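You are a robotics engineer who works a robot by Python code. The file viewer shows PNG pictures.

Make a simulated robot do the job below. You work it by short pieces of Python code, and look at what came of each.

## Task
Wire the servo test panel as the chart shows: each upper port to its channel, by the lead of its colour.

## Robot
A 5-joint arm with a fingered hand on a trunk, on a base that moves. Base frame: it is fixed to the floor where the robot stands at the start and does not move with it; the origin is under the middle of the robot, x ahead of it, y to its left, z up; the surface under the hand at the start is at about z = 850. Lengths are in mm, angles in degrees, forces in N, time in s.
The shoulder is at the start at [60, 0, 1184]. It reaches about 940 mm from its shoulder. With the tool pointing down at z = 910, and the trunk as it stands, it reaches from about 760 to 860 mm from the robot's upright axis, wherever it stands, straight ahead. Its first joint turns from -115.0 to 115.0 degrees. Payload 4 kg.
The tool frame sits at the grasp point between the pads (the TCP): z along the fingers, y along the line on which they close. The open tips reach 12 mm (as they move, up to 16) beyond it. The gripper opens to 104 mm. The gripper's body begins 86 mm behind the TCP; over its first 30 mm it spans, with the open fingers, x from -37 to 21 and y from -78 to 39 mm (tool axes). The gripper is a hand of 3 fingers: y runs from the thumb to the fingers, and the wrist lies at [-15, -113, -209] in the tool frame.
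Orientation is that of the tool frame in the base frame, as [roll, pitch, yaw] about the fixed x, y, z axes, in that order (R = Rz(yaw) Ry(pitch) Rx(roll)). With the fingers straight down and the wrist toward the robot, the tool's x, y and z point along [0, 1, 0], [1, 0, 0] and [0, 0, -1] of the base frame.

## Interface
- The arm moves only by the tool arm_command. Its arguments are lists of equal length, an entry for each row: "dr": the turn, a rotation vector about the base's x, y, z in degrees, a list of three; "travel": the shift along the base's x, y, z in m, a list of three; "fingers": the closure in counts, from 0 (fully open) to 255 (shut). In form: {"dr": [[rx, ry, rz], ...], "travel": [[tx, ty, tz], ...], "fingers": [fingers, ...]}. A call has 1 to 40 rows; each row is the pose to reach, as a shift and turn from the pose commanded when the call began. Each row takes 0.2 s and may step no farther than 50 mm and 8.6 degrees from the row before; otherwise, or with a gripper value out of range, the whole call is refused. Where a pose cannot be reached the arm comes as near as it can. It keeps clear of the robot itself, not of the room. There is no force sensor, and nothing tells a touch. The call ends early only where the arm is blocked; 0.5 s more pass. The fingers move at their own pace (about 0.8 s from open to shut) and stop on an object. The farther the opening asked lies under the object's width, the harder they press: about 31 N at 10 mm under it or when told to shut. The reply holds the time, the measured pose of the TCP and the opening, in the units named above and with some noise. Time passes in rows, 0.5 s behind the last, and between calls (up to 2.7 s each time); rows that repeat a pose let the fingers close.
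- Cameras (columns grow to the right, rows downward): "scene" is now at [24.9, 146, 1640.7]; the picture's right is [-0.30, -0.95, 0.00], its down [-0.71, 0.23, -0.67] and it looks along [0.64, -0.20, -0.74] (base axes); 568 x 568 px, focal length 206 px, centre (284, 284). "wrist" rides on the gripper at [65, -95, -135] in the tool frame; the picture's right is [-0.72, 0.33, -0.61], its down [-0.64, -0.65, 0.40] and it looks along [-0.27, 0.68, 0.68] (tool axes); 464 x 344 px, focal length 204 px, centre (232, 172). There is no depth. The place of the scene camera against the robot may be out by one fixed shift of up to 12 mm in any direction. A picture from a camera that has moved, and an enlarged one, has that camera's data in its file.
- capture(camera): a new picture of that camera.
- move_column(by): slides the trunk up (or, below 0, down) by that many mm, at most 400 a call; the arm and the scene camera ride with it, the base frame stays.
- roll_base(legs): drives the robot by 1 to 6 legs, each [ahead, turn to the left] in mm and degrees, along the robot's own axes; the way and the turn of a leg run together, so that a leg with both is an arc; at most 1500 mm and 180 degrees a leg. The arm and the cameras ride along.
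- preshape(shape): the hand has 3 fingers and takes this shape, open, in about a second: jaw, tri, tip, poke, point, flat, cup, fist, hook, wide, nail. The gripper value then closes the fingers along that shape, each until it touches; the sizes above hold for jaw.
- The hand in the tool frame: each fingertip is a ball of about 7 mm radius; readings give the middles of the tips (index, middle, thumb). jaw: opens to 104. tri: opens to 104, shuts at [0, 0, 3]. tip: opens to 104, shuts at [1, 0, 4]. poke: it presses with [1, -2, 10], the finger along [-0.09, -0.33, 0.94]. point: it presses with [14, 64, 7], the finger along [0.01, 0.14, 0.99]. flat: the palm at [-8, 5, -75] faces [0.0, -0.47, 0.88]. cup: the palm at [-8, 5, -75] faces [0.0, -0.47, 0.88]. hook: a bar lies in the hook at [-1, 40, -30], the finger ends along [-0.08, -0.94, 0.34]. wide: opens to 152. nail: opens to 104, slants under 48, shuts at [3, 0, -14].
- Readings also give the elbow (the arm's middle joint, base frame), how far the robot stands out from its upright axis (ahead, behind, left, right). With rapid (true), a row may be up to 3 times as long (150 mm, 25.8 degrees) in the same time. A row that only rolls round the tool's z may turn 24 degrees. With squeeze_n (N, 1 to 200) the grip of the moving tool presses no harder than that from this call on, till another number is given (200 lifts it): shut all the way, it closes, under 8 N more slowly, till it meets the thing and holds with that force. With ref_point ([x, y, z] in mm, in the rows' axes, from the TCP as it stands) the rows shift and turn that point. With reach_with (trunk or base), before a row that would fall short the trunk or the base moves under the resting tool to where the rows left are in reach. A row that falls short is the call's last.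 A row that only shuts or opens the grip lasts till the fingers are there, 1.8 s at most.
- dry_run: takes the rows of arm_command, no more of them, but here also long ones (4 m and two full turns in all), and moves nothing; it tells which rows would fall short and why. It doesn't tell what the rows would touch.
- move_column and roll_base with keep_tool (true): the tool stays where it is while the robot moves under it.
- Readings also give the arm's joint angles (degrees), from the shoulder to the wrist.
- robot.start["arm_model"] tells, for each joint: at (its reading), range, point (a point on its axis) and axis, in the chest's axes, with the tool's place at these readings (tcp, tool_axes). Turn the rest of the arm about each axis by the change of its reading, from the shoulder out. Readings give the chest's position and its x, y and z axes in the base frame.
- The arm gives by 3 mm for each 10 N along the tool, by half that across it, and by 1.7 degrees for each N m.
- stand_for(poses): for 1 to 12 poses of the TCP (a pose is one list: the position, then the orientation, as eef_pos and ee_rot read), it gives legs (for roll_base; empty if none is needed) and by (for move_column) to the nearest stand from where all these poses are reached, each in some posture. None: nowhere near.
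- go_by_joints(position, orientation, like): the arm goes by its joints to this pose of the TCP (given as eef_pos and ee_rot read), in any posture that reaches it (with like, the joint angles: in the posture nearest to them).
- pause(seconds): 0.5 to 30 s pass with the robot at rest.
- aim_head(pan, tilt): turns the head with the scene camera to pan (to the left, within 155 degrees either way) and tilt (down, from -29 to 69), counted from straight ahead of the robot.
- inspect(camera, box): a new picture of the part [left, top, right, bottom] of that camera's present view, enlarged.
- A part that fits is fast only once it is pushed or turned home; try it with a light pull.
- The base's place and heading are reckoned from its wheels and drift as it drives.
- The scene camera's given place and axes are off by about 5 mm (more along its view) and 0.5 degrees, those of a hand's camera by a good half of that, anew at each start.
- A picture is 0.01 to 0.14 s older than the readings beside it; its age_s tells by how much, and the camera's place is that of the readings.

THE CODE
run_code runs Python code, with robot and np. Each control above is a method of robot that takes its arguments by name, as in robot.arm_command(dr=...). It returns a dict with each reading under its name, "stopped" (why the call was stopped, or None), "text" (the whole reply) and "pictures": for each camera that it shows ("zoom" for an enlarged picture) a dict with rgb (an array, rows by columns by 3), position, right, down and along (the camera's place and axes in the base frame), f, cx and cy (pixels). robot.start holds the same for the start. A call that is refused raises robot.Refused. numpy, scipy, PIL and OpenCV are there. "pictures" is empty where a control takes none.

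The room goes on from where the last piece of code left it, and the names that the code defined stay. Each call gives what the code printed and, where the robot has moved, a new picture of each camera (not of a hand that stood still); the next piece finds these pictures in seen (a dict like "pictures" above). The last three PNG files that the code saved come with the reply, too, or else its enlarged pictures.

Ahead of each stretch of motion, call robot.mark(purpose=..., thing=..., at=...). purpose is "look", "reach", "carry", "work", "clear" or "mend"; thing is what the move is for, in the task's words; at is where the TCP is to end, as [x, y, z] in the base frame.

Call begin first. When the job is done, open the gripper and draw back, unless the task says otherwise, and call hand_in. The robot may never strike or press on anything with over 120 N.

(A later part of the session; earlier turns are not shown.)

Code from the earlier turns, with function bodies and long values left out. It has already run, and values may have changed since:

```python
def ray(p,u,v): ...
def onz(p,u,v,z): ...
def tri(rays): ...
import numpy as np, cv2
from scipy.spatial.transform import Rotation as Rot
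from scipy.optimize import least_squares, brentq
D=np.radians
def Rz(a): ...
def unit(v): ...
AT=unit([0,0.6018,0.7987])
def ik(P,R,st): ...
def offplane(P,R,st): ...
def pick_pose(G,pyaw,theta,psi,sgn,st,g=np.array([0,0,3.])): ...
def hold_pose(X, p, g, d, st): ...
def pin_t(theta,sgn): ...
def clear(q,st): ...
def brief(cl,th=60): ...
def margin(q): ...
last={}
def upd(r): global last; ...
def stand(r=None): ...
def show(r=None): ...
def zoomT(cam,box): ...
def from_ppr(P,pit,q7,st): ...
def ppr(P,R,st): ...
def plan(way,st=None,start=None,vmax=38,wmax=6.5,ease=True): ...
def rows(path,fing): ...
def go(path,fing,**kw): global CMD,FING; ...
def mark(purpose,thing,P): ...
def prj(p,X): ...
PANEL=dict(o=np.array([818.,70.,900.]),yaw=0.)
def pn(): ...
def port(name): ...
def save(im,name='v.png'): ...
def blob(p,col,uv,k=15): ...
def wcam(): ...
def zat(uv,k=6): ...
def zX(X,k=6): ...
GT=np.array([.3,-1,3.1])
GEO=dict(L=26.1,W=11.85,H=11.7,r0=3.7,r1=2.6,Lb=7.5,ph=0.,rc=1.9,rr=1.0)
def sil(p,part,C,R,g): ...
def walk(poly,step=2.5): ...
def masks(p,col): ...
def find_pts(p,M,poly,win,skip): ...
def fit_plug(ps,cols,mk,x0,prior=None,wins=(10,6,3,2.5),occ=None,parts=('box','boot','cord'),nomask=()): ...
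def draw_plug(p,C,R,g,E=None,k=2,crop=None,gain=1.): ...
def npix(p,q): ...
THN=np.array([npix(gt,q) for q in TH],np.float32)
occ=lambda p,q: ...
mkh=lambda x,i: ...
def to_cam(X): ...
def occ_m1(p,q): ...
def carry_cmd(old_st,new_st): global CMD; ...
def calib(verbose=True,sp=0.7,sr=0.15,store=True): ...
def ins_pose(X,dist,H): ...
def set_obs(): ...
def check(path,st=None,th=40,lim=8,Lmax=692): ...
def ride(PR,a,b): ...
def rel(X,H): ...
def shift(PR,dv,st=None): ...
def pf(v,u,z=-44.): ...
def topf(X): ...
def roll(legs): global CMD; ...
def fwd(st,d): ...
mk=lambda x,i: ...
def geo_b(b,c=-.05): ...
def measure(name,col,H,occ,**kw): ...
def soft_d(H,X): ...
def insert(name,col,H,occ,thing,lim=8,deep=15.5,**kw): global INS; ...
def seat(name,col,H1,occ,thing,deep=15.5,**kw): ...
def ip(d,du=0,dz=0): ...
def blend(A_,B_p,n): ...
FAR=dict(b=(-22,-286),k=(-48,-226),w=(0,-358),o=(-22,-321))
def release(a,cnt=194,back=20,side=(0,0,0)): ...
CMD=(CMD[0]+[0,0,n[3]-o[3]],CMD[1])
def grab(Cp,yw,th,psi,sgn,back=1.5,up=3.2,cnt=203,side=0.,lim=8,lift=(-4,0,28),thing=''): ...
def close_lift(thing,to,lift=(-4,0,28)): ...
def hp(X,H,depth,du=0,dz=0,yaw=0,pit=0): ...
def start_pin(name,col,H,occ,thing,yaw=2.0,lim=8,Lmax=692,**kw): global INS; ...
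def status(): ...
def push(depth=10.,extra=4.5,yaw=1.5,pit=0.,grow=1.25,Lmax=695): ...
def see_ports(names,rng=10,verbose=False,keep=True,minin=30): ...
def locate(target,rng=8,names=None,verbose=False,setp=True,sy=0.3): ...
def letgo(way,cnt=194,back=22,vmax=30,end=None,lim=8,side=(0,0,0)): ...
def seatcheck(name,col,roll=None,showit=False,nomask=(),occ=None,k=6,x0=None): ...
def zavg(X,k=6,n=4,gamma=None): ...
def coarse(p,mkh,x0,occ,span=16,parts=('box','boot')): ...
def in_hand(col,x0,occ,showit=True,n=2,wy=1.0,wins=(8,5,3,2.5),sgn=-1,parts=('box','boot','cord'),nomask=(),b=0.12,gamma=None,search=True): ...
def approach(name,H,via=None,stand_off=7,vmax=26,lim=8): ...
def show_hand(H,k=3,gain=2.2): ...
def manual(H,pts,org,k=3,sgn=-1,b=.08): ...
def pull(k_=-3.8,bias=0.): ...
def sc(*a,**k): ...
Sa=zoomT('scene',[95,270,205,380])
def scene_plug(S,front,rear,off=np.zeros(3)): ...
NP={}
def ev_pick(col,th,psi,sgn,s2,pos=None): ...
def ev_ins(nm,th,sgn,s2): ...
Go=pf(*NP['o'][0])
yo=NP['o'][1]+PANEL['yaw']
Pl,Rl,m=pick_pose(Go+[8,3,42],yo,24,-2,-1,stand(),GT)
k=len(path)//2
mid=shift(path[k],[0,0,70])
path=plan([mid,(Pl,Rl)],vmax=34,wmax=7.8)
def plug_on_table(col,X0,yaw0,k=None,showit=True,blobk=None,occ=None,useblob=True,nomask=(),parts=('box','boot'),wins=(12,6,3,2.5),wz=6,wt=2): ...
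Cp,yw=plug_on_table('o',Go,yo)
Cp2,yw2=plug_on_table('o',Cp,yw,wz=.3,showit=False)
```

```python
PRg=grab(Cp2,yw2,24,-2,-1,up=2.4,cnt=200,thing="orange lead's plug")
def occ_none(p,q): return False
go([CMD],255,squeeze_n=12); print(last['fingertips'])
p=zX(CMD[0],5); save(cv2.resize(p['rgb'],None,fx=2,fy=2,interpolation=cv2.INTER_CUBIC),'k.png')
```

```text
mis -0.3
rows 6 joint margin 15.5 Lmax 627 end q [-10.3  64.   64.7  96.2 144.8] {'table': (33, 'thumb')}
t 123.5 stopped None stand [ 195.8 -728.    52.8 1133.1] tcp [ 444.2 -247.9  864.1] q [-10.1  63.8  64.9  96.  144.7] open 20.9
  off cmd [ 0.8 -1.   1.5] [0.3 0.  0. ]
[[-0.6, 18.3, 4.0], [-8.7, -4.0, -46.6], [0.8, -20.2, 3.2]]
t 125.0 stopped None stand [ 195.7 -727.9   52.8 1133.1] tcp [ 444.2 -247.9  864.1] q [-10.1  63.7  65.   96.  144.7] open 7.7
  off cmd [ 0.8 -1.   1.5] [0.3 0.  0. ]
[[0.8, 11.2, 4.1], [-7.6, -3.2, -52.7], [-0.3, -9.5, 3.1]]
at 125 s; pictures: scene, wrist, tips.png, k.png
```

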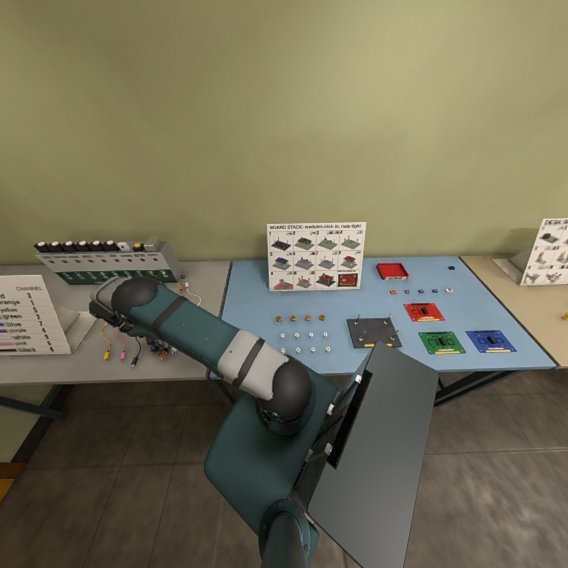

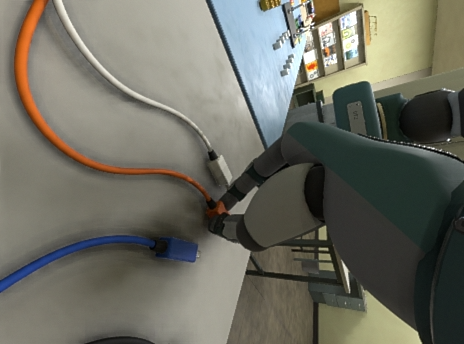

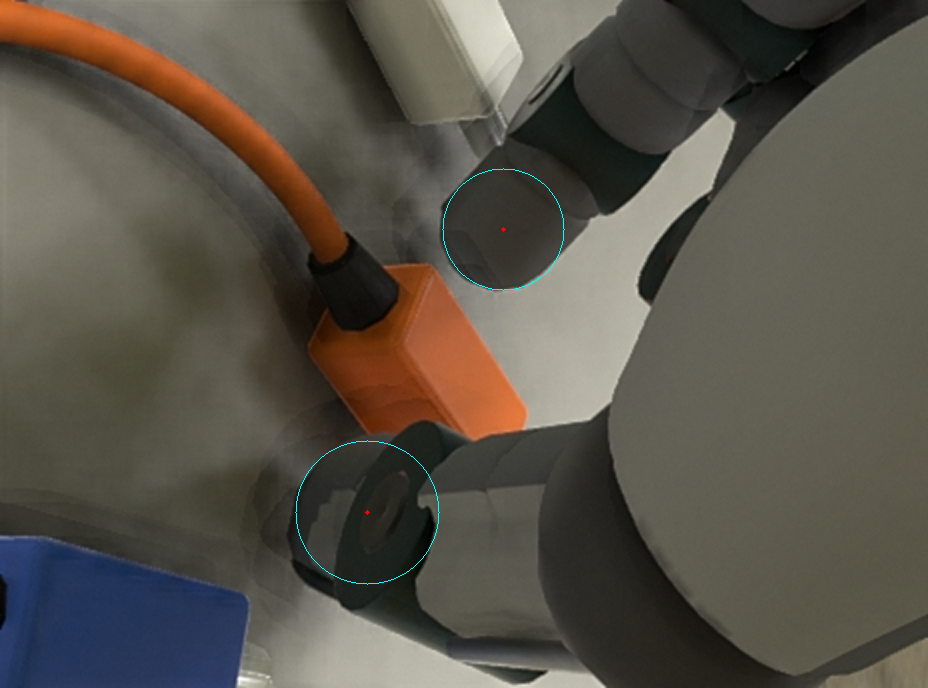

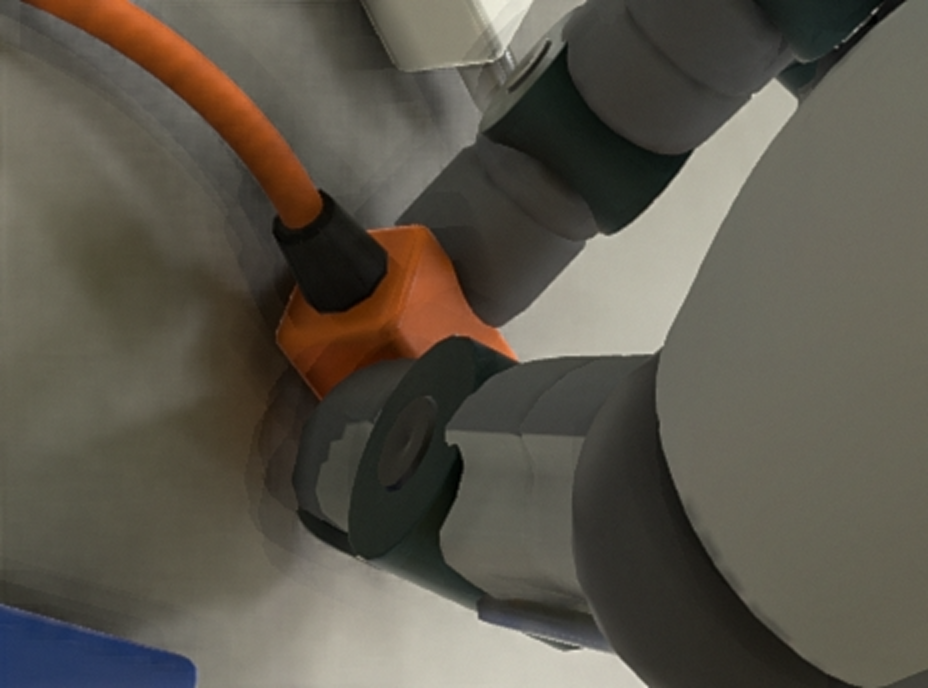

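```python
mark("carry","orange lead's plug to channel 1",port('L1'))
go(plan([shift(CMD,[0,3,30])],vmax=14),255); print(last['fingertips'])
def occ_m2(p,q):
    n=npix(p,q)
    if cv2.pointPolygonTest(THN,tuple(map(float,n)),True)>-3: return True
    t=np.array(last['fingertips'][0]); c=npix(p,prj(p,(t if p['PR'][0].sum()==0 else p['PR'][0]+p['PR'][1]@t)))
    return np.linalg.norm(n-c)<50 and n[1]>c[1]-8
Hd=in_hand('o',[1,.5,6.5,23.5,.5,0],occ_m2)
print('tips in plug frame',[(Hd['R'].T@(np.array(t)-Hd['C'])).round(1) for t in (last['fingertips'][0],last['fingertips'][2])])
```

```text
t 126.5 stopped None stand [ 195.8 -728.    52.8 1133.1] tcp [ 443.3 -245.   893.1] q [-10.4  61.   65.1  98.6 144.9] open 7.2
  off cmd [-0.1 -1.   0.5] [ 0.3 -0.2 -0. ]
[[0.8, 11.2, 4.1], [-7.8, -3.1, -58.7], [-0.3, -9.5, 3.1]]
hand [-1.56, 1.6, 9.82, 24.33, 2.11, -4.71] 130 116 0.16 tip [-22.5, 2.45, 19.29] ym 1.1
tips in plug frame [array([-4.2,  9.4,  5. ]), array([ -4.3, -11.4,   4.7])]
at 127 s; pictures: scene, wrist, hand.png
```

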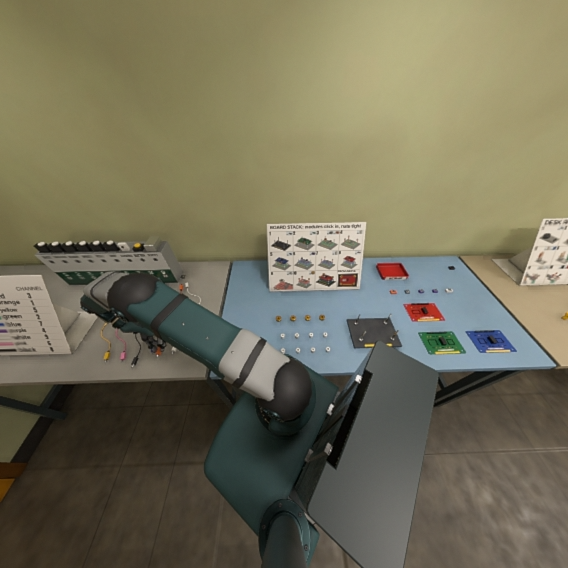

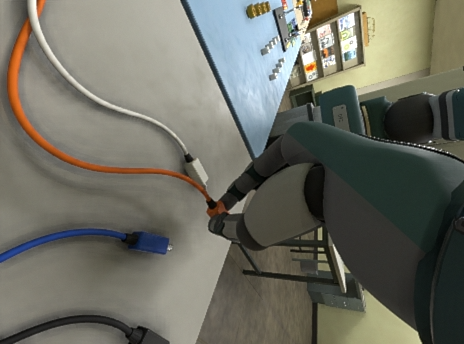

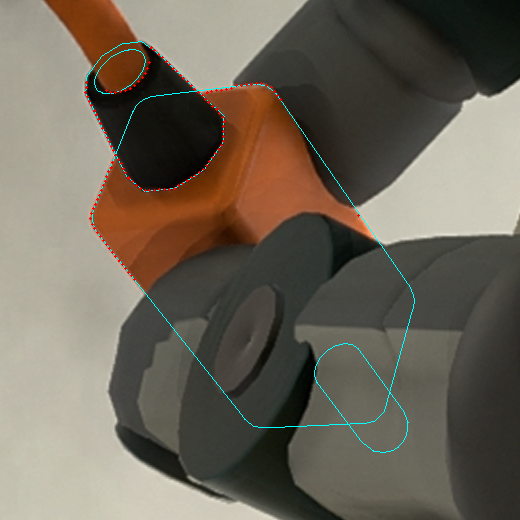

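```python
go(plan([shift(CMD,[0,8,22])],vmax=14),255,squeeze_n=20); print(last['fingertips'])
Hd=in_hand('o',Hd['x'],occ_m2)
print('tips in plug frame',[(Hd['R'].T@(np.array(t)-Hd['C'])).round(1) for t in (last['fingertips'][0],last['fingertips'][2])])
```

```text
t 127.7 stopped None stand [ 195.8 -728.    52.8 1133.1] tcp [ 442.4 -236.8  914.6] q [-10.9  60.2  62.8 101.8 144.9] open 6.4
  off cmd [-1.  -0.8  0. ] [ 0.3 -0.1  0. ]
[[3.4, 10.0, 3.4], [-8.3, -2.7, -59.0], [-0.3, -9.5, 3.1]]
hand [-0.35, 1.42, 9.61, 25.79, 6.68, -6.79] 125 118 0.19 tip [-20.92, 4.1, 19.55] ym 0.6
tips in plug frame [array([-5. ,  8.7,  5. ]), array([ -4.1, -11.1,   4.6])]
at 128 s; pictures: scene, wrist, hand.png
```

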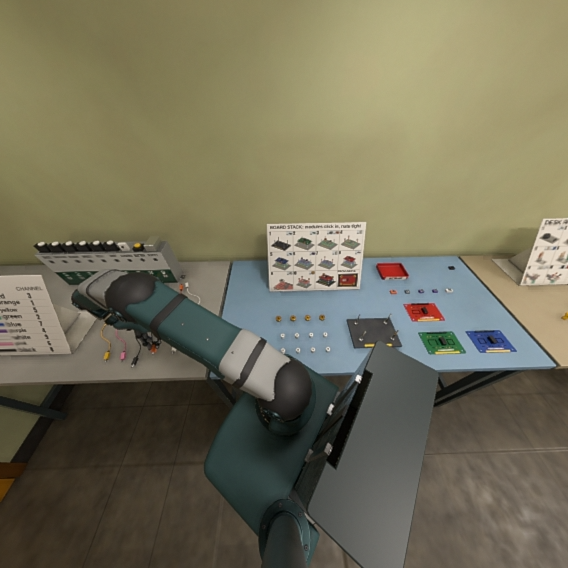

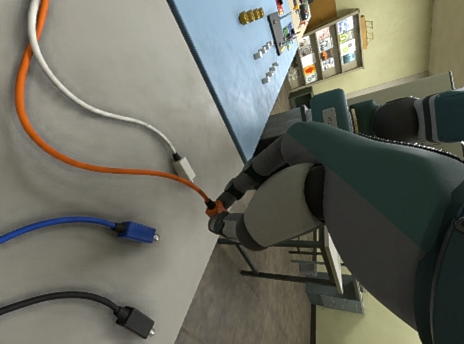

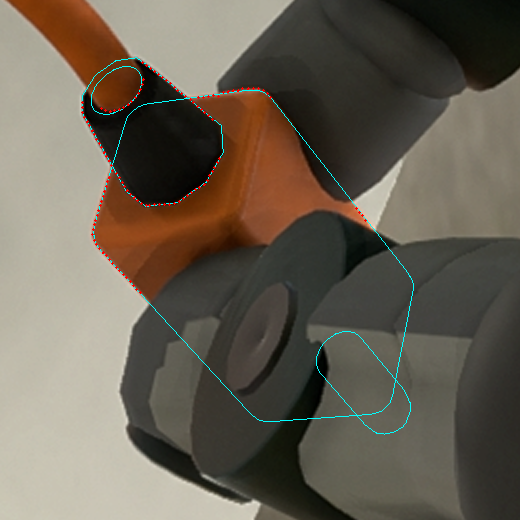

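```python
def best_theta(pos,s2,sgn=1,ths=(28,32,36,40,44),psi=0):
    (v,u),yw=pos; best=(99,None)
    for th in ths:
        try: P,R,m=pick_pose(pf(v,u,-41),yw+PANEL['yaw'],th,psi,sgn,s2,GT)
        except Exception: continue
        q,o,L=ik(P,R,s2); q2,_,L2=ik(*pick_pose(pf(v,u,5),yw+PANEL['yaw'],th,psi,sgn,s2,GT)[:2],s2)
        if max(L,L2)<686 and min(margin(q),margin(q2))>2 and abs(m)<abs(best[0]): best=(m,th)
    return best
out=[]
for v in (140,180,220,260):
  for u in (20,60,100,140,180):
    s2=(v,u,20,1250)
    r_=[best_theta(NP[c_],s2) for c_ in 'ypkbw']+[best_theta((FAR['w'],19.7),s2,ths=(35,40,45))]
    print(s2[:2],' '.join('%s %5.1f/%s'%(c_,m,t) for c_,(m,t) in zip('ypkbwW',r_)))
for z in (1200,1250,1300): print(z,ev_ins('L1',25,-1,(200,100,20,z)),ev_ins('U5',35,1,(200,100,20,z)))
```

```text
(140, 20) y  22.5/44 p  10.1/44 k  14.3/44 b  -1.1/28 w   7.5/44 W  -1.3/45
(140, 60) y  14.2/44 p   3.0/44 k   8.3/44 b  -5.9/28 w   5.9/40 W  -1.5/40
(140, 100) y   6.7/44 p  -1.0/40 k   3.2/44 b -10.1/28 w   7.9/32 W  -1.0/35
(140, 140) y   0.2/44 p  -1.2/32 k   1.0/40 b -13.7/28 w  99.0/None W  -3.7/35
(140, 180) y  -0.9/36 p  -2.7/28 k  -0.2/36 b -16.9/28 w  99.0/None W  -6.2/35
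(180, 20) y  20.7/44 p   6.6/44 k   9.6/44 b  -5.2/28 w   3.4/44 W  -0.3/40
(180, 60) y  11.2/44 p   1.0/40 k   3.4/44 b -10.1/28 w  -0.2/44 W  -0.2/35
(180, 100) y   3.0/44 p  -0.4/32 k   0.5/40 b -14.2/28 w  -1.1/40 W  -3.1/35
(180, 140) y   0.4/36 p  -2.7/28 k  -1.3/36 b -17.8/28 w   4.4/28 W  -5.8/35
(180, 180) y   0.2/28 p  -7.2/28 k   0.9/28 b -20.8/28 w  99.0/None W  -8.3/35
(220, 20) y  18.2/44 p   2.0/44 k   3.7/44 b -10.0/28 w   0.9/40 W   0.9/35
(220, 60) y   7.2/44 p   0.8/32 k  -0.3/40 b -14.9/28 w  -0.1/36 W  -2.3/35
(220, 100) y   0.2/40 p  -2.9/28 k  -0.2/32 b -18.9/28 w  -0.3/32 W  -5.3/35
(220, 140) y   0.7/28 p  -8.1/28 k  -1.1/28 b -22.3/28 w   0.3/28 W  -8.0/35
(220, 180) y  -5.1/28 p -12.3/28 k  -4.2/28 b -25.1/28 w  99.0/None W -10.6/35
(260, 20) y  14.5/44 p   0.1/36 k   0.8/36 b -15.8/28 w   0.7/32 W  -1.4/35
(260, 60) y   1.5/44 p  -3.0/28 k   0.5/28 b -20.4/28 w   0.6/28 W  -4.7/35
(260, 100) y  -1.4/32 p  -9.4/28 k  -3.8/28 b -24.2/28 w  -1.9/28 W  -7.7/35
(260, 140) y  -5.8/28 p -14.3/28 k  -7.1/28 b -27.2/28 w  -4.1/28 W -10.5/35
(260, 180) y -11.4/28 p -18.1/28 k  -9.7/28 b -29.8/28 w  99.0/None W -13.1/35
1200 L1 L 504 mar  41 {'chart': (15, 'cam'), 'panel': (13, 'finger'), 'servos': (29, 'flange')} U5 L 409 mar  21 {'chart': (27, 'flange'), 'panel': (23, 'finger'), 'servos': (31, 'finger')}
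1250 L1 L 513 mar  44 {'chart': (15, 'cam'), 'panel': (13, 'finger'), 'servos': (29, 'flange')} U5 L 412 mar  22 {'chart': (27, 'flange'), 'panel': (23, 'finger'), 'servos': (31, 'finger')}
1300 L1 L 527 mar  47 {'chart': (15, 'cam'), 'panel': (13, 'finger'), 'servos': (29, 'flange')} U5 L 420 mar  24 {'chart': (27, 'flange'), 'panel': (23, 'finger'), 'servos': (31, 'finger')}
at 128 s; pictures: none, as the robot has not moved
```

```python
def place_pose(C,yaw,H): return hold_pose(C,Rz(yaw)@np.array([1.,0,0]),H['C'],H['d'],stand())
zt=PANEL['o'][2]-50
a=place_pose(np.array([372,-236,zt+45]),176,Hd)
mark("mend","orange lead, clear of the white plug",a[0])
path=plan([a],vmax=22); check(path); go(path,255,squeeze_n=14); print(last['fingertips'])
Sa=zoomT('scene',[130,262,220,352]); save(Sa['rgb'],'a.png')
```

```text
Traceback (most recent call last):
  File "code82", line 4, in <module>
    a=place_pose(np.array([372,-236,zt+45]),176,Hd)
  File "code82", line 2, in place_pose
    def place_pose(C,yaw,H): return hold_pose(C,Rz(yaw)@np.array([1.,0,0]),H['C'],H['d'],stand())
                                    ~~~~~~~~~^^^^^^^^^^^^^^^^^^^^^^^^^^^^^^^^^^^^^^^^^^^^^^^^^^^^
ValueError: f(a) and f(b) must have different signs
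at 128 s; pictures: none, as the robot has not moved
```

```python
def hold_pose(X,p,g,d,st):
    p=unit(p); d=unit(d); e1=unit(AT-(AT@d)*d); dn=np.array([0,0,-1.]); f1=unit(dn-(dn@p)*p)
    Rb=np.array([p,f1,np.cross(p,f1)]).T@np.array([d,e1,np.cross(d,e1)])
    Rr=lambda r: Rot.from_rotvec(p*D(r)).as_matrix()@Rb; f=lambda r: offplane(X-Rr(r)@g,Rr(r),st)
    rs=np.arange(-80,81,10.); fs=[f(r) for r in rs]; ix=[i for i in range(len(rs)-1) if fs[i]*fs[i+1]<=0]
    i=min(ix,key=lambda i:abs(rs[i]+5)); R=Rr(brentq(f,rs[i],rs[i+1])); return X-R@g,R
for yw_ in (190,185,180,175,170,160):
    try: P,R=place_pose(np.array([385,-236,zt+30]),yw_,Hd); print(yw_,ik(P,R,stand())[0],'psi %.0f'%np.degrees(np.arcsin(-R[2,1])))
    except Exception as e: print(yw_,'none')
print(np.degrees(np.arctan2(*(CMD[1]@Hd['d'])[1::-1])))
```

```text
190 [-17.5  70.9  51.9 114.1 152.1] psi -15
185 none
180 none
175 none
170 none
160 none
-172.2326567115786
at 128 s; pictures: none, as the robot has not moved
```

```python
def column(by):
    global CMD
    o=stand(); upd(robot.move_column(by=float(by))); show(); n=stand(); CMD=(CMD[0]+[0,0,n[3]-o[3]],CMD[1])
a=place_pose(np.array([490,-240,1010.]),198,Hd)
mark("carry","orange lead, clear of the white lead",[500,-500,1250])
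path=plan([a],vmax=25); check(path); go(path,255,squeeze_n=14)
column(260); print(last['fingertips'])
Hd=in_hand('o',Hd['x'],occ_m2)
Sa=zoomT('scene',[110,200,250,380]); save(Sa['rgb'],'a.png')
```

```text
rows 7 joint margin 13.5 Lmax 630 end q [ -4.   46.1  67.3  98.7 122.9] {}
t 129.5 stopped None stand [ 195.8 -728.    52.8 1133.1] tcp [ 493.5 -241.3 1020.3] q [ -3.9  45.6  67.9  98.5 122.9] open 7.0
  off cmd [-1.4 -1.3  1.9] [ 0.1 -0.  -0.1]
t 133.1 stopped None stand [ 196.2 -727.8   52.8 1393.8] tcp [ 494.  -240.6 1277.6] q [ -4.   45.8  67.9  98.4 123. ] open 6.4
[[1.1, 11.6, 3.8], [-8.3, -2.7, -59.0], [-0.1, -10.0, 3.3]]
hand [-2.09, 0.99, 8.85, 18.39, -3.59, -2.55] 131 128 0.15 tip [-23.87, -0.45, 16.09] ym 1.1
at 136 s; pictures: scene, wrist, hand.png, a.png
```

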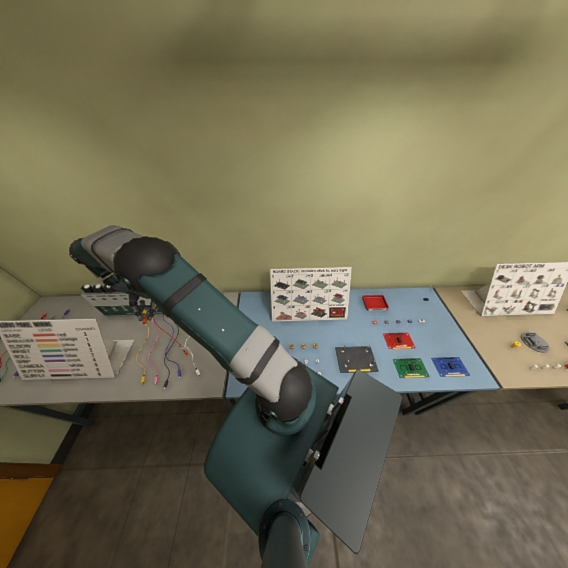

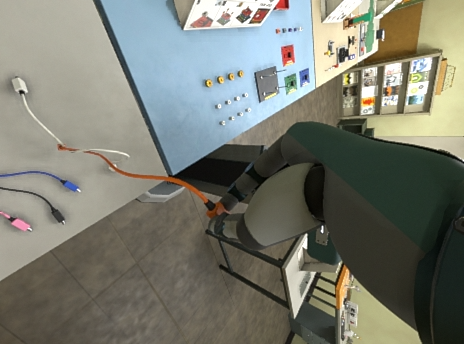

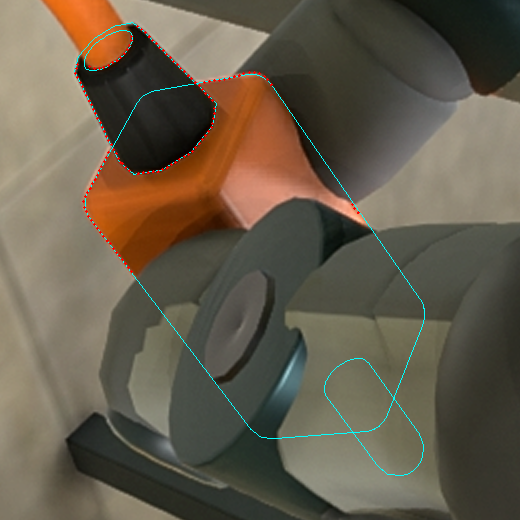

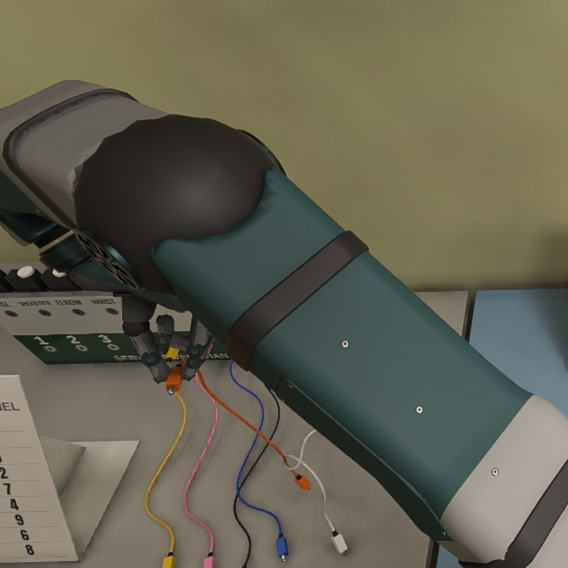

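```python
Wz=zat((80,140),3); save(cv2.resize(Wz['rgb'],None,fx=2,fy=2,interpolation=cv2.INTER_CUBIC),'a.png')
Wz2=zat((68,150),6); save(cv2.resize(Wz2['rgb'],None,fx=2,fy=2,interpolation=cv2.INTER_CUBIC),'b.png')
Sb=zoomT('scene',[160,322,216,382]); save(Sb['rgb'],'c.png')
```

```text
at 140 s; pictures: a.png, b.png, c.png
```

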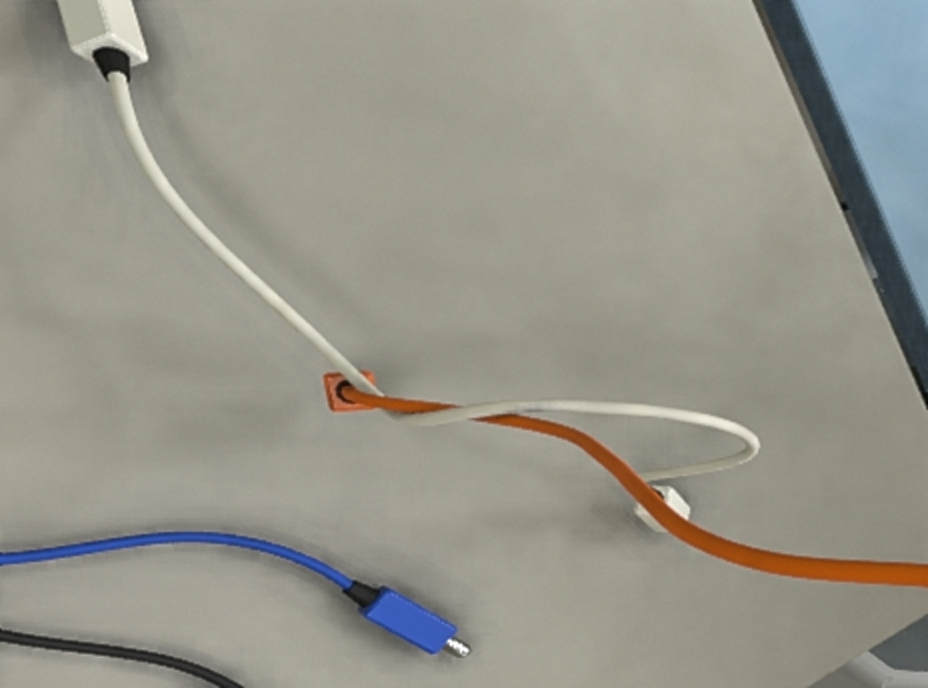

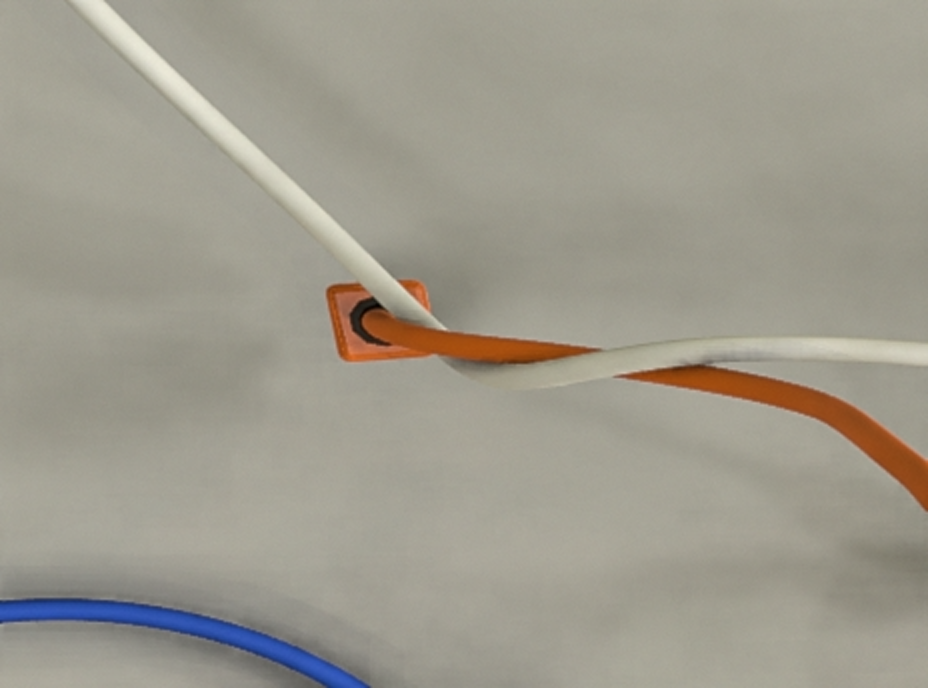

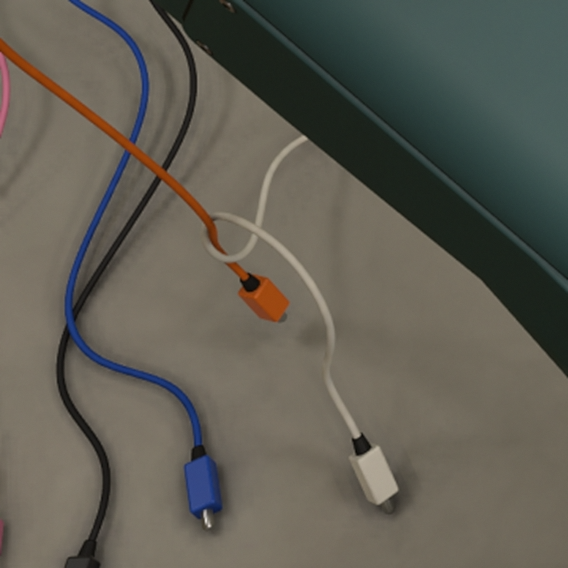

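```python
for nm,a_,b_ in (('o tail',(Wz2,378/2,320/2),(Sb,264,298)),('w near',(Wz,662/2,508/2),(Sb,374,476)),('wrap',(Wz2,560/2,360/2),(Sb,213,235)),('blue',(Wz,408/2,622/2),(Sb,203,483))):
    X,e=tri([ray(*a_),ray(*b_)]); print(nm,X,e)
print('w far',onz(wcam(),19,85,zt+6))
mark("mend","orange lead, out of the white cord's loop",CMD[0]+[0,0,60])
path=plan([shift(CMD,[0,8,55])],vmax=14); check(path); go(path,255)
Wz=zat((90,140),2); save(cv2.resize(Wz['rgb'],None,fx=2,fy=2,interpolation=cv2.INTER_CUBIC),'a.png')
Sb=zoomT('scene',[140,305,226,391]); save(Sb['rgb'],'c.png')
```

```text
o tail [ 545.7 -219.5  889. ] [0.7, 0.7]
w near [ 463.3 -287.7  865.7] [0.3, 0.3]
wrap [ 541.4 -224.6  969.6] [1.0, 1.0]
blue [ 465.3 -200.4  858. ] [1.4, 1.4]
w far [ 662.8 -223.8  855.8]
rows 6 joint margin 8.3 Lmax 637 end q [ -4.5  44.7  60.7 106.7 122.9] {}
t 141.7 stopped None stand [ 196.3 -727.8   52.8 1393.9] tcp [ 493.8 -233.4 1335.8] q [ -4.4  44.2  61.2 106.4 123.1] open 5.9
  off cmd [-1.1 -1.3  1.7] [ 0.2 -0.3 -0.2]
at 143 s; pictures: scene, wrist, a.png, c.png
```

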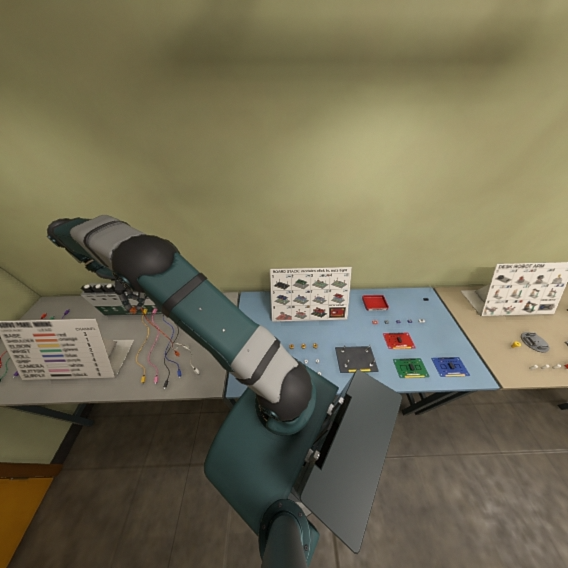

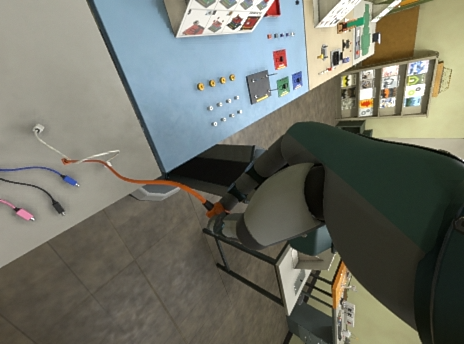

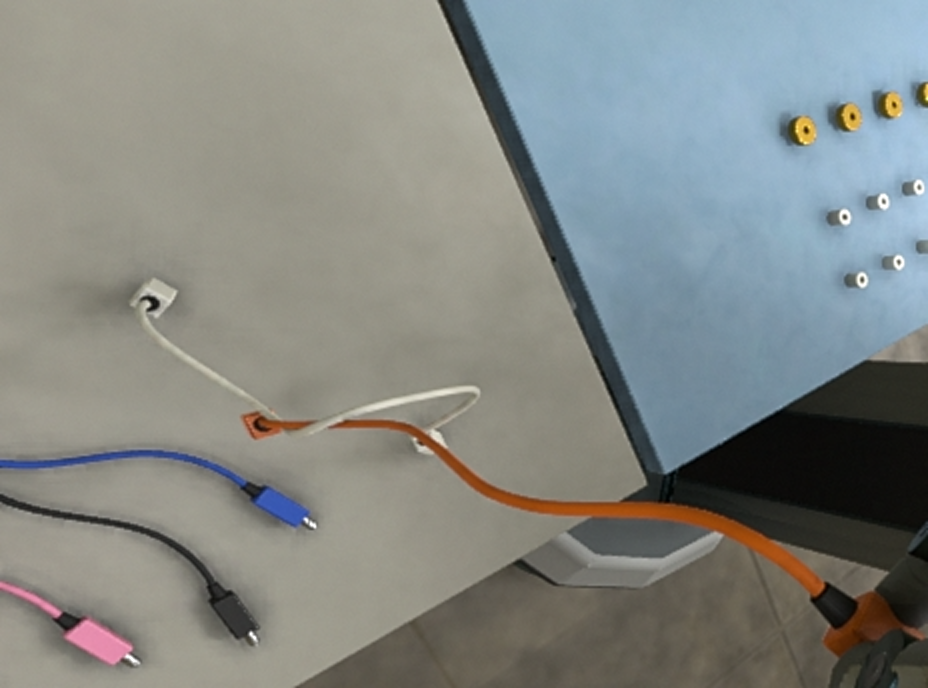

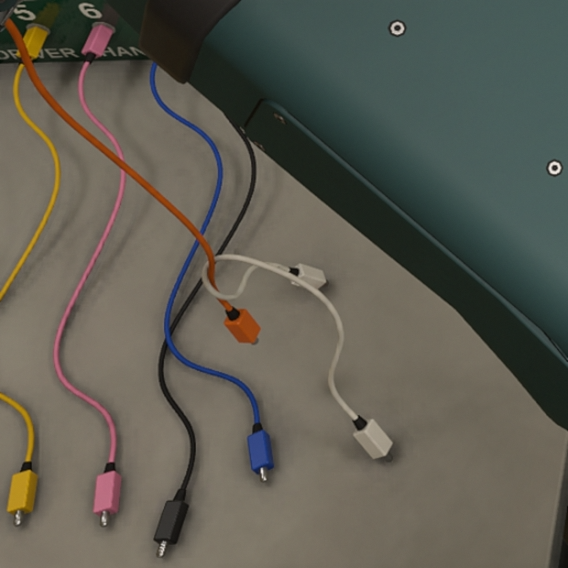

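```python
k=ppr(*CMD,stand()); print(k)
def pk(P,pit,q7): P=np.array(P,float); return P,from_ppr(P,pit,q7,stand())
path=plan([pk([520,-255,1370],k[3]-5,k[4]+5),pk([590,-305,1375],k[3]-7,k[4]+15)],vmax=20); check(path)
mark("mend","orange lead, out of the white cord's loop",path[-1][0]); go(path,255)
def lookboth(wbox=((90,140),2),sbox=[150,290,250,390]):
    global Wz,Sb
    Wz=zat(*wbox); save(cv2.resize(Wz['rgb'],None,fx=2,fy=2,interpolation=cv2.INTER_CUBIC),'a.png'); Sb=zoomT('scene',sbox); save(Sb['rgb'],'c.png')
lookboth()
```

```text
[ 494.9 -232.  1334.1  212.2  122.9]
rows 9 joint margin 8.9 Lmax 634 end q [  7.8  36.3  66.4 102.4 137.9] {}
t 144.9 stopped None stand [ 196.3 -728.2   52.8 1393.9] tcp [ 589.8 -306.9 1375.6] q [  7.9  36.1  66.5 102.3 137.6] open 5.9
  off cmd [-0.2 -1.9  0.6] [ 0.  -0.1  0.2]
at 146 s; pictures: scene, wrist, a.png, c.png
```

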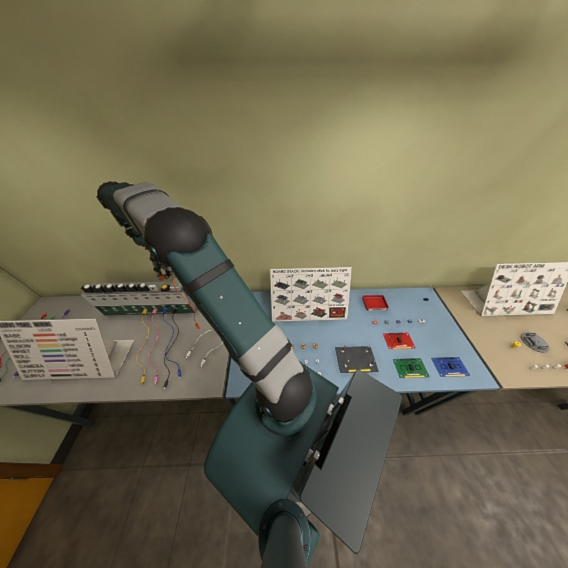

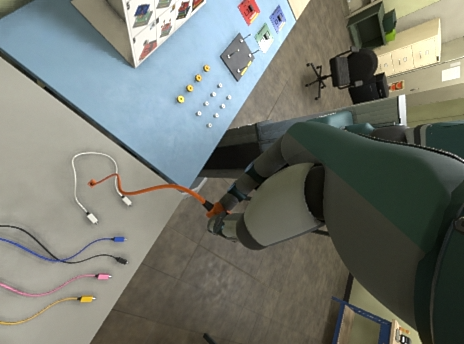

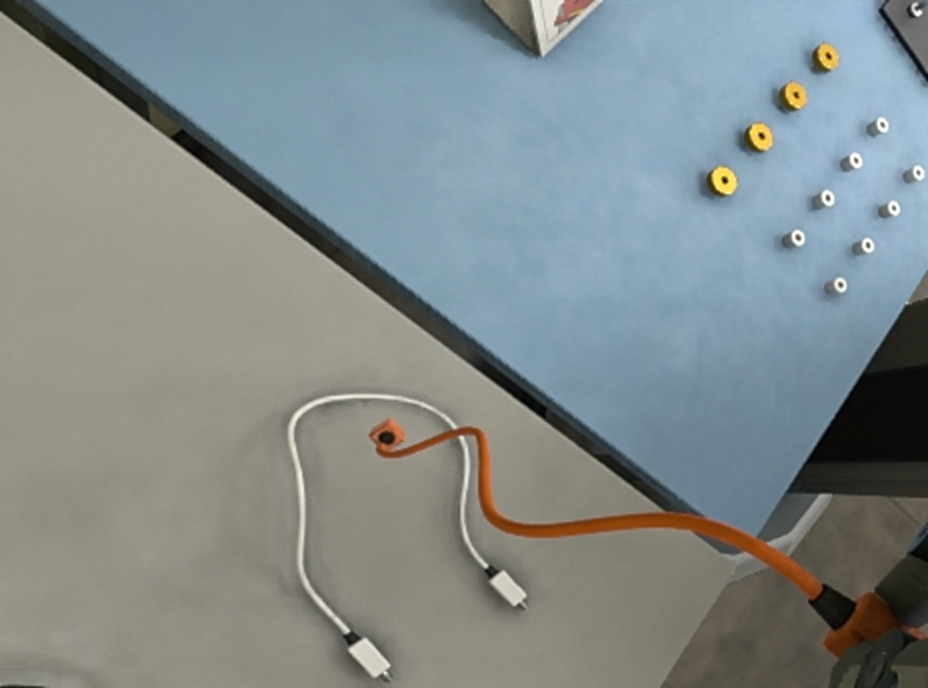

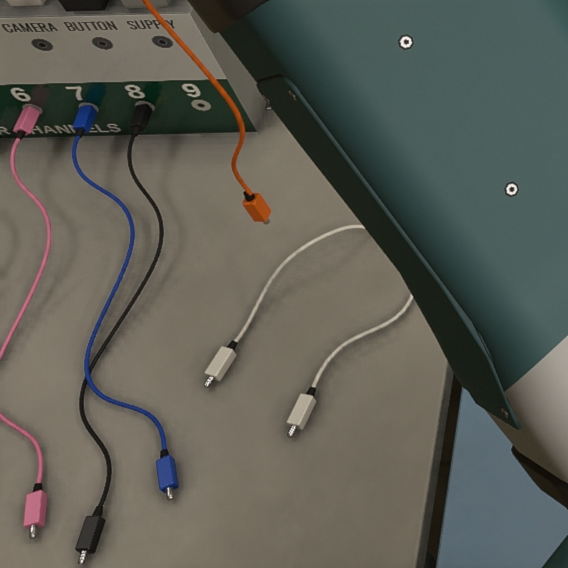

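```python
Hd=in_hand('o',Hd['x'],occ_m2,showit=False)
X,e=tri([ray(Wz,387/2,435/2),ray(Sb,257,207)]); print('tail rel tcp',X-CMD[0],e)
k=ppr(*CMD,stand())
a=pk([725,-512,1385],k[3]-3,92); path=plan([a],vmax=26); check(path)
print(np.degrees(np.arctan2(*(a[1]@Hd['d'])[1::-1])))
mark("carry","orange lead, to the free strip",[455,-520,865]); go(path,255)
Wz=zat((90,140),2); save(cv2.resize(Wz['rgb'],None,fx=2,fy=2,interpolation=cv2.INTER_CUBIC),'a.png')
```

```text
hand [-3.89, 0.92, 8.54, -0.49, 0.49, 0.07] 125 121 0.14 tip [-26.89, 1.12, 8.35] ym 0.3
tail rel tcp [  44.    -1.8 -359.5] [25.8, 25.8]
rows 12 joint margin 13.0 Lmax 631 end q [ 37.7  37.8  63.  101.3  92. ] {}
-166.34902552669803
t 151.7 stopped None stand [ 196.2 -728.1   52.8 1393.9] tcp [ 723.4 -513.9 1384.9] q [ 37.8  37.3  63.8 100.9  92. ] open 5.8
  off cmd [-1.6 -1.9 -0.1] [ 0.  -0.1 -0.1]
at 152 s; pictures: scene, wrist, a.png
```

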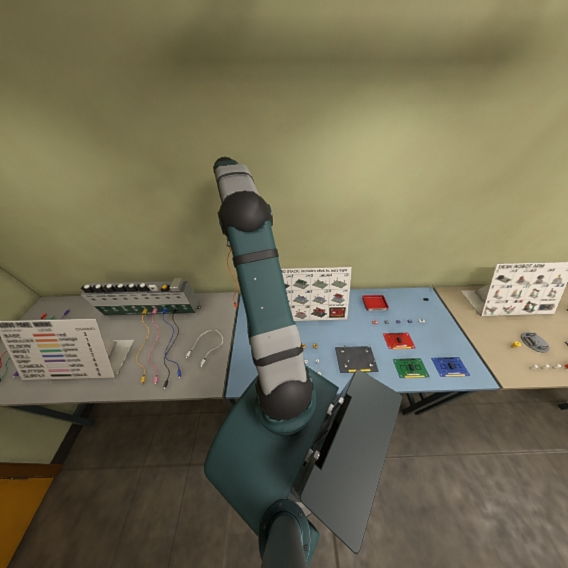

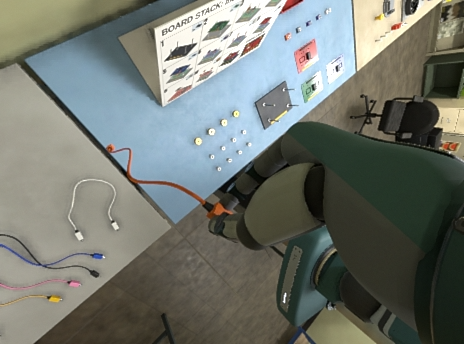

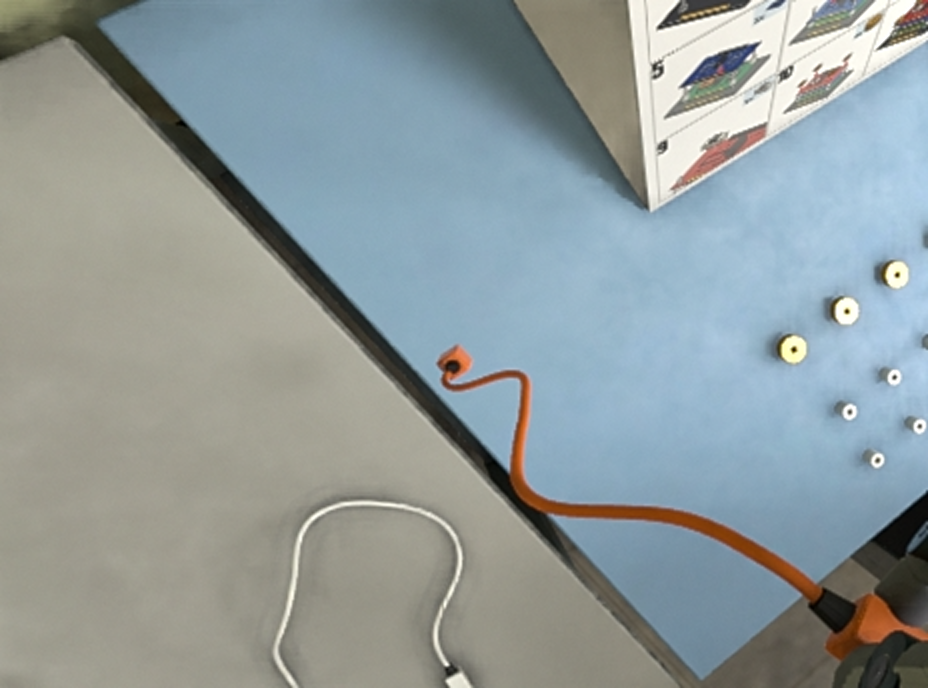

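```python
print('tail',onz(Wz,453/2,360/2,CMD[0][2]-392))
column(-135)
k=ppr(*CMD,stand())
path=plan([pk([640,-520,1195],k[3]-4,k[4]-5),pk([530,-525,1060],k[3]-12,k[4]-20),pk([462,-522,915],k[3]-20,k[4]-35)],vmax=30); check(path); go(path,255)
Hd=in_hand('o',Hd['x'],occ_m2)
print(Rot.from_matrix(CMD[1]@Hd['R']).as_euler('ZYX',degrees=True))
```

```text
tail [ 740.7 -464.5  993. ]
t 157.1 stopped None stand [ 195.2 -728.2   52.8 1258.8] tcp [ 724.2 -511.9 1250.8] q [ 37.8  37.4  63.6 101.   92. ] open 6.4
rows 17 joint margin 7.8 Lmax 617 end q [ 26.   38.2 139.2   4.8  57. ] {}
t 161.3 stopped None stand [ 195.3 -728.1   52.8 1258.8] tcp [ 460.8 -524.1  915.1] q [ 26.   38.1 139.5   4.6  56.9] open 6.0
  off cmd [-1.2 -2.1  0.1] [-0.   0.1  0.2]
hand [-3.58, 1.35, 8.59, -3.62, -1.65, -1.63] 118 118 0.11 tip [-26.52, 0.69, 7.14] ym 1.3
[-119.2   -5.7  -39.8]
at 161 s; pictures: scene, wrist, hand.png
```

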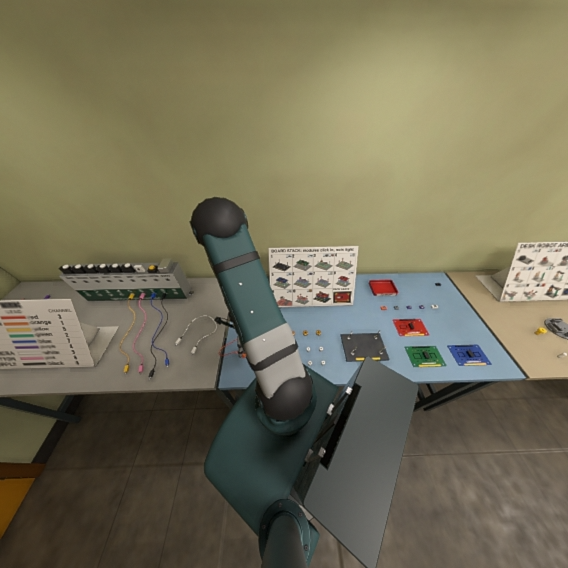

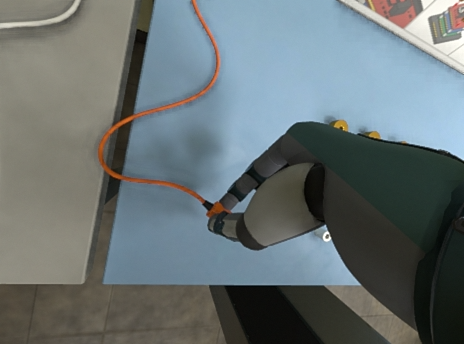

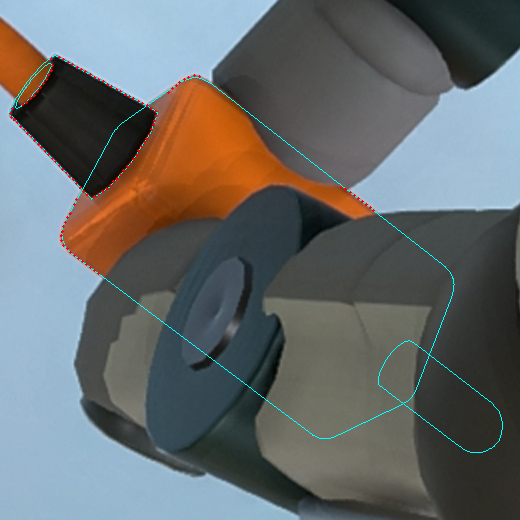

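```python
zt=PANEL['o'][2]-50
a=place_pose(np.array([462,-530,zt+13.5]),238,Hd); tips=[a[0]+a[1]@np.array(t) for t in (last['fingertips'][0],last['fingertips'][2])]; print(np.array(tips)[:,2]-zt)
path=plan([a],vmax=14); check(path); mark("carry","orange lead, to the free strip",a[0]); go(path,255)
mark("clear","orange lead's plug",a[0]+[0,0,60])
b=shift(a,[0,0,5]); path=[a,b]+plan([shift(a,[5,10,70])],start=b,vmax=20); go(path,[212,205]+[200]*(len(path)-2))
Co,yo=plug_on_table('o',np.array([462,-530,zt+6]),-122)
Sa=zoomT('scene',[150,290,250,390]); save(Sa['rgb'],'a.png')
```

```text
[12.  24.3]
rows 6 joint margin 6.4 Lmax 311 end q [ 27.9  47.  140.6 -12.2  57.7] {'table': (24, 'finger')}
t 163.0 stopped None stand [ 195.1 -728.    52.8 1258.8] tcp [ 465.5 -531.2  872.5] q [ 28.   47.  141.  -12.8  57.5] open 6.0
  off cmd [-1.3 -1.8  1.1] [ 0.  -0.1  0.1]
t 165.9 stopped None stand [ 195.2 -727.9   52.8 1258.8] tcp [ 469.5 -520.7  941.6] q [ 26.6  31.7 144.7  -1.3  57.4] open 19.5
  off cmd [-2.3 -1.2  0.2] [ 0.1 -0.2  0.2]
plug o [454.97, -529.56, -105.15, 0.29, 0.19, -0.43] 153 90 0.44 panel frame [-343.6 -604.7  -43.7]
at 166 s; pictures: scene, wrist, plug.png, a.png
```

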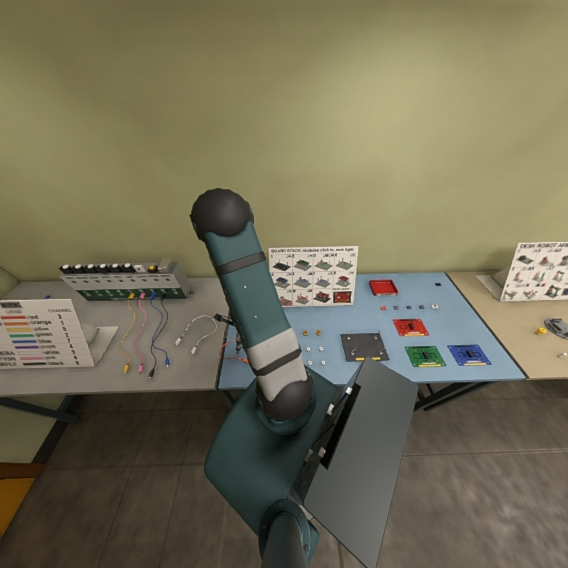

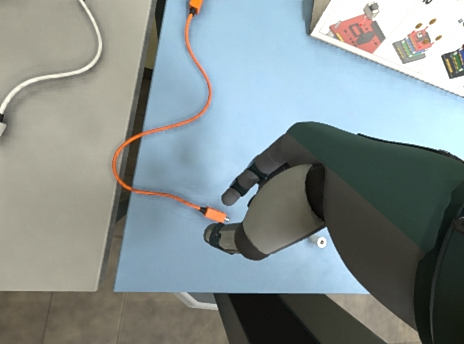

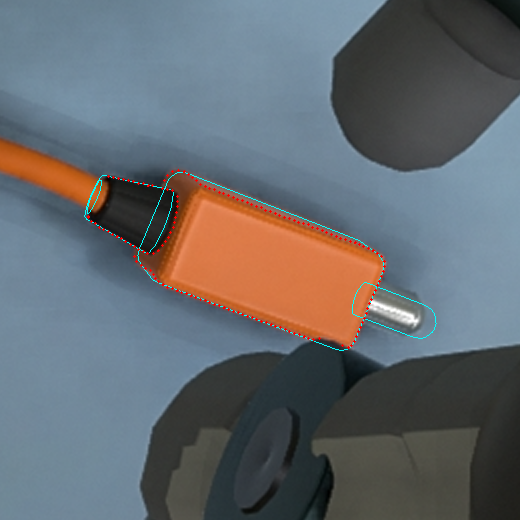

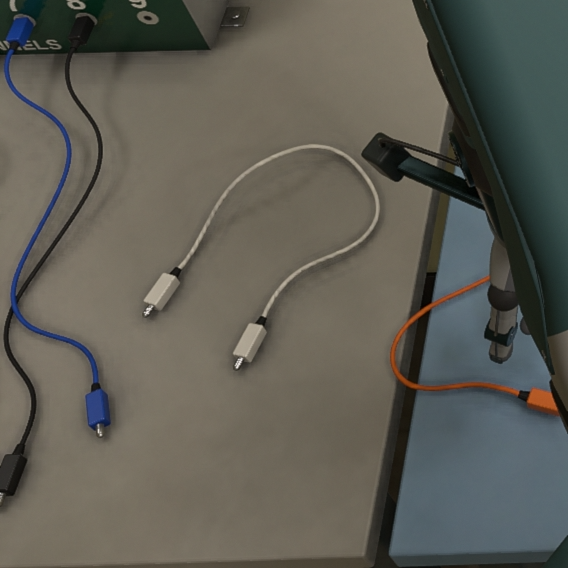

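```python
NP['o']=(np.array([-343.6,-604.7]),256.)
GEO['Lp']=9.
for k,(f_,r_) in dict(wA=((146,316),(177,269)),wB=((237,368),(263,318)),b=((102,437),(96,383))).items():
    NP[k]=scene_plug(Sa,f_,r_); print(k,NP[k][0],round(NP[k][1]%360,1))
for th in (24,28,32): print(th,ev_pick('wB',th,0,-1,stand()),ev_ins('L9',th,-1,stand()),ev_ins('L9',th-6,-1,stand()))
```

```text
wA [-243.3 -293.6] 163.5
wB [-286.6 -374.5] 167.0
b [-337.5 -276. ] 204.7
24 wB mis   4.3 L 640 mar  28 panel (134, 'cam') L9 L 709 mar  10 {'panel': (12, 'finger'), 'servos': (29, 'flange')} L9 L 734 mar  10 {'panel': (26, 'finger'), 'servos': (32, 'flange')}
28 wB mis   7.4 L 649 mar  26 panel (130, 'cam') L9 L 693 mar  24 {'panel': (12, 'finger'), 'servos': (34, 'palm')} L9 L 717 mar  10 {'panel': (17, 'finger'), 'servos': (30, 'flange')}
32 wB mis  10.3 L 658 mar  21 panel (127, 'cam') L9 L 678 mar  38 {'panel': (15, 'finger')} L9 L 701 mar  10 {'panel': (11, 'finger'), 'servos': (31, 'palm')}
at 166 s; pictures: none, as the robot has not moved
```

```python
st=stand(); s2=(st[0],st[1],st[2],1133)
for th in (26,29): print(ev_pick('wB',th,-2,-1,s2),ev_ins('L9',th,-1,s2),ev_ins('L9',th-5,-1,s2))
Gw=pf(*NP['wB'][0]); yw0=NP['wB'][1]+PANEL['yaw']
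Pl,Rl,m=pick_pose(Gw+[8,3,42],yw0,29,-2,-1,s2,GT)
path=plan([ride((Pl,Rl),s2,st)],vmax=34,wmax=7.8); check(path)
mark("reach","white lead's plug",Gw); go(path,198); column(1133-st[3])
Cp,yw=plug_on_table('w',Gw,yw0,useblob=False,nomask=('box',),wins=(20,12,6,3,2.5),wz=.5)
```

```text
wB mis   5.0 L 622 mar  19 panel (130, 'cam') L9 L 688 mar  29 {'panel': (11, 'finger'), 'servos': (30, 'flange')} L9 L 710 mar  10 {'panel': (12, 'finger'), 'servos': (23, 'flange')}
wB mis   7.3 L 628 mar  17 panel (127, 'cam') L9 L 676 mar  39 {'panel': (13, 'finger')} L9 L 697 mar  16 {'panel': (9, 'finger'), 'servos': (25, 'flange')}
rows 13 joint margin 5.5 Lmax 632 end q [  1.7  62.1  62.7 102.6 138.8] {}
t 169.0 stopped None stand [ 195.  -728.1   52.8 1258.8] tcp [ 523.3 -297.7 1025.2] q [  1.5  61.9  63.2 102.1 138.9] open 20.1
  off cmd [-1.5  0.6 -1.3] [ 0.  -0.2 -0. ]
t 171.1 stopped None stand [ 195.8 -728.7   52.8 1133.1] tcp [ 523.8 -297.8  901.1] q [  1.5  61.8  63.2 102.1 138.8] open 20.1
plug w [513.13, -299.73, 164.85, 1.31, 0.07, 0.08] 146 145 0.14 panel frame [-289.1 -374.   -42.7]
at 171 s; pictures: scene, wrist, plug.png
```

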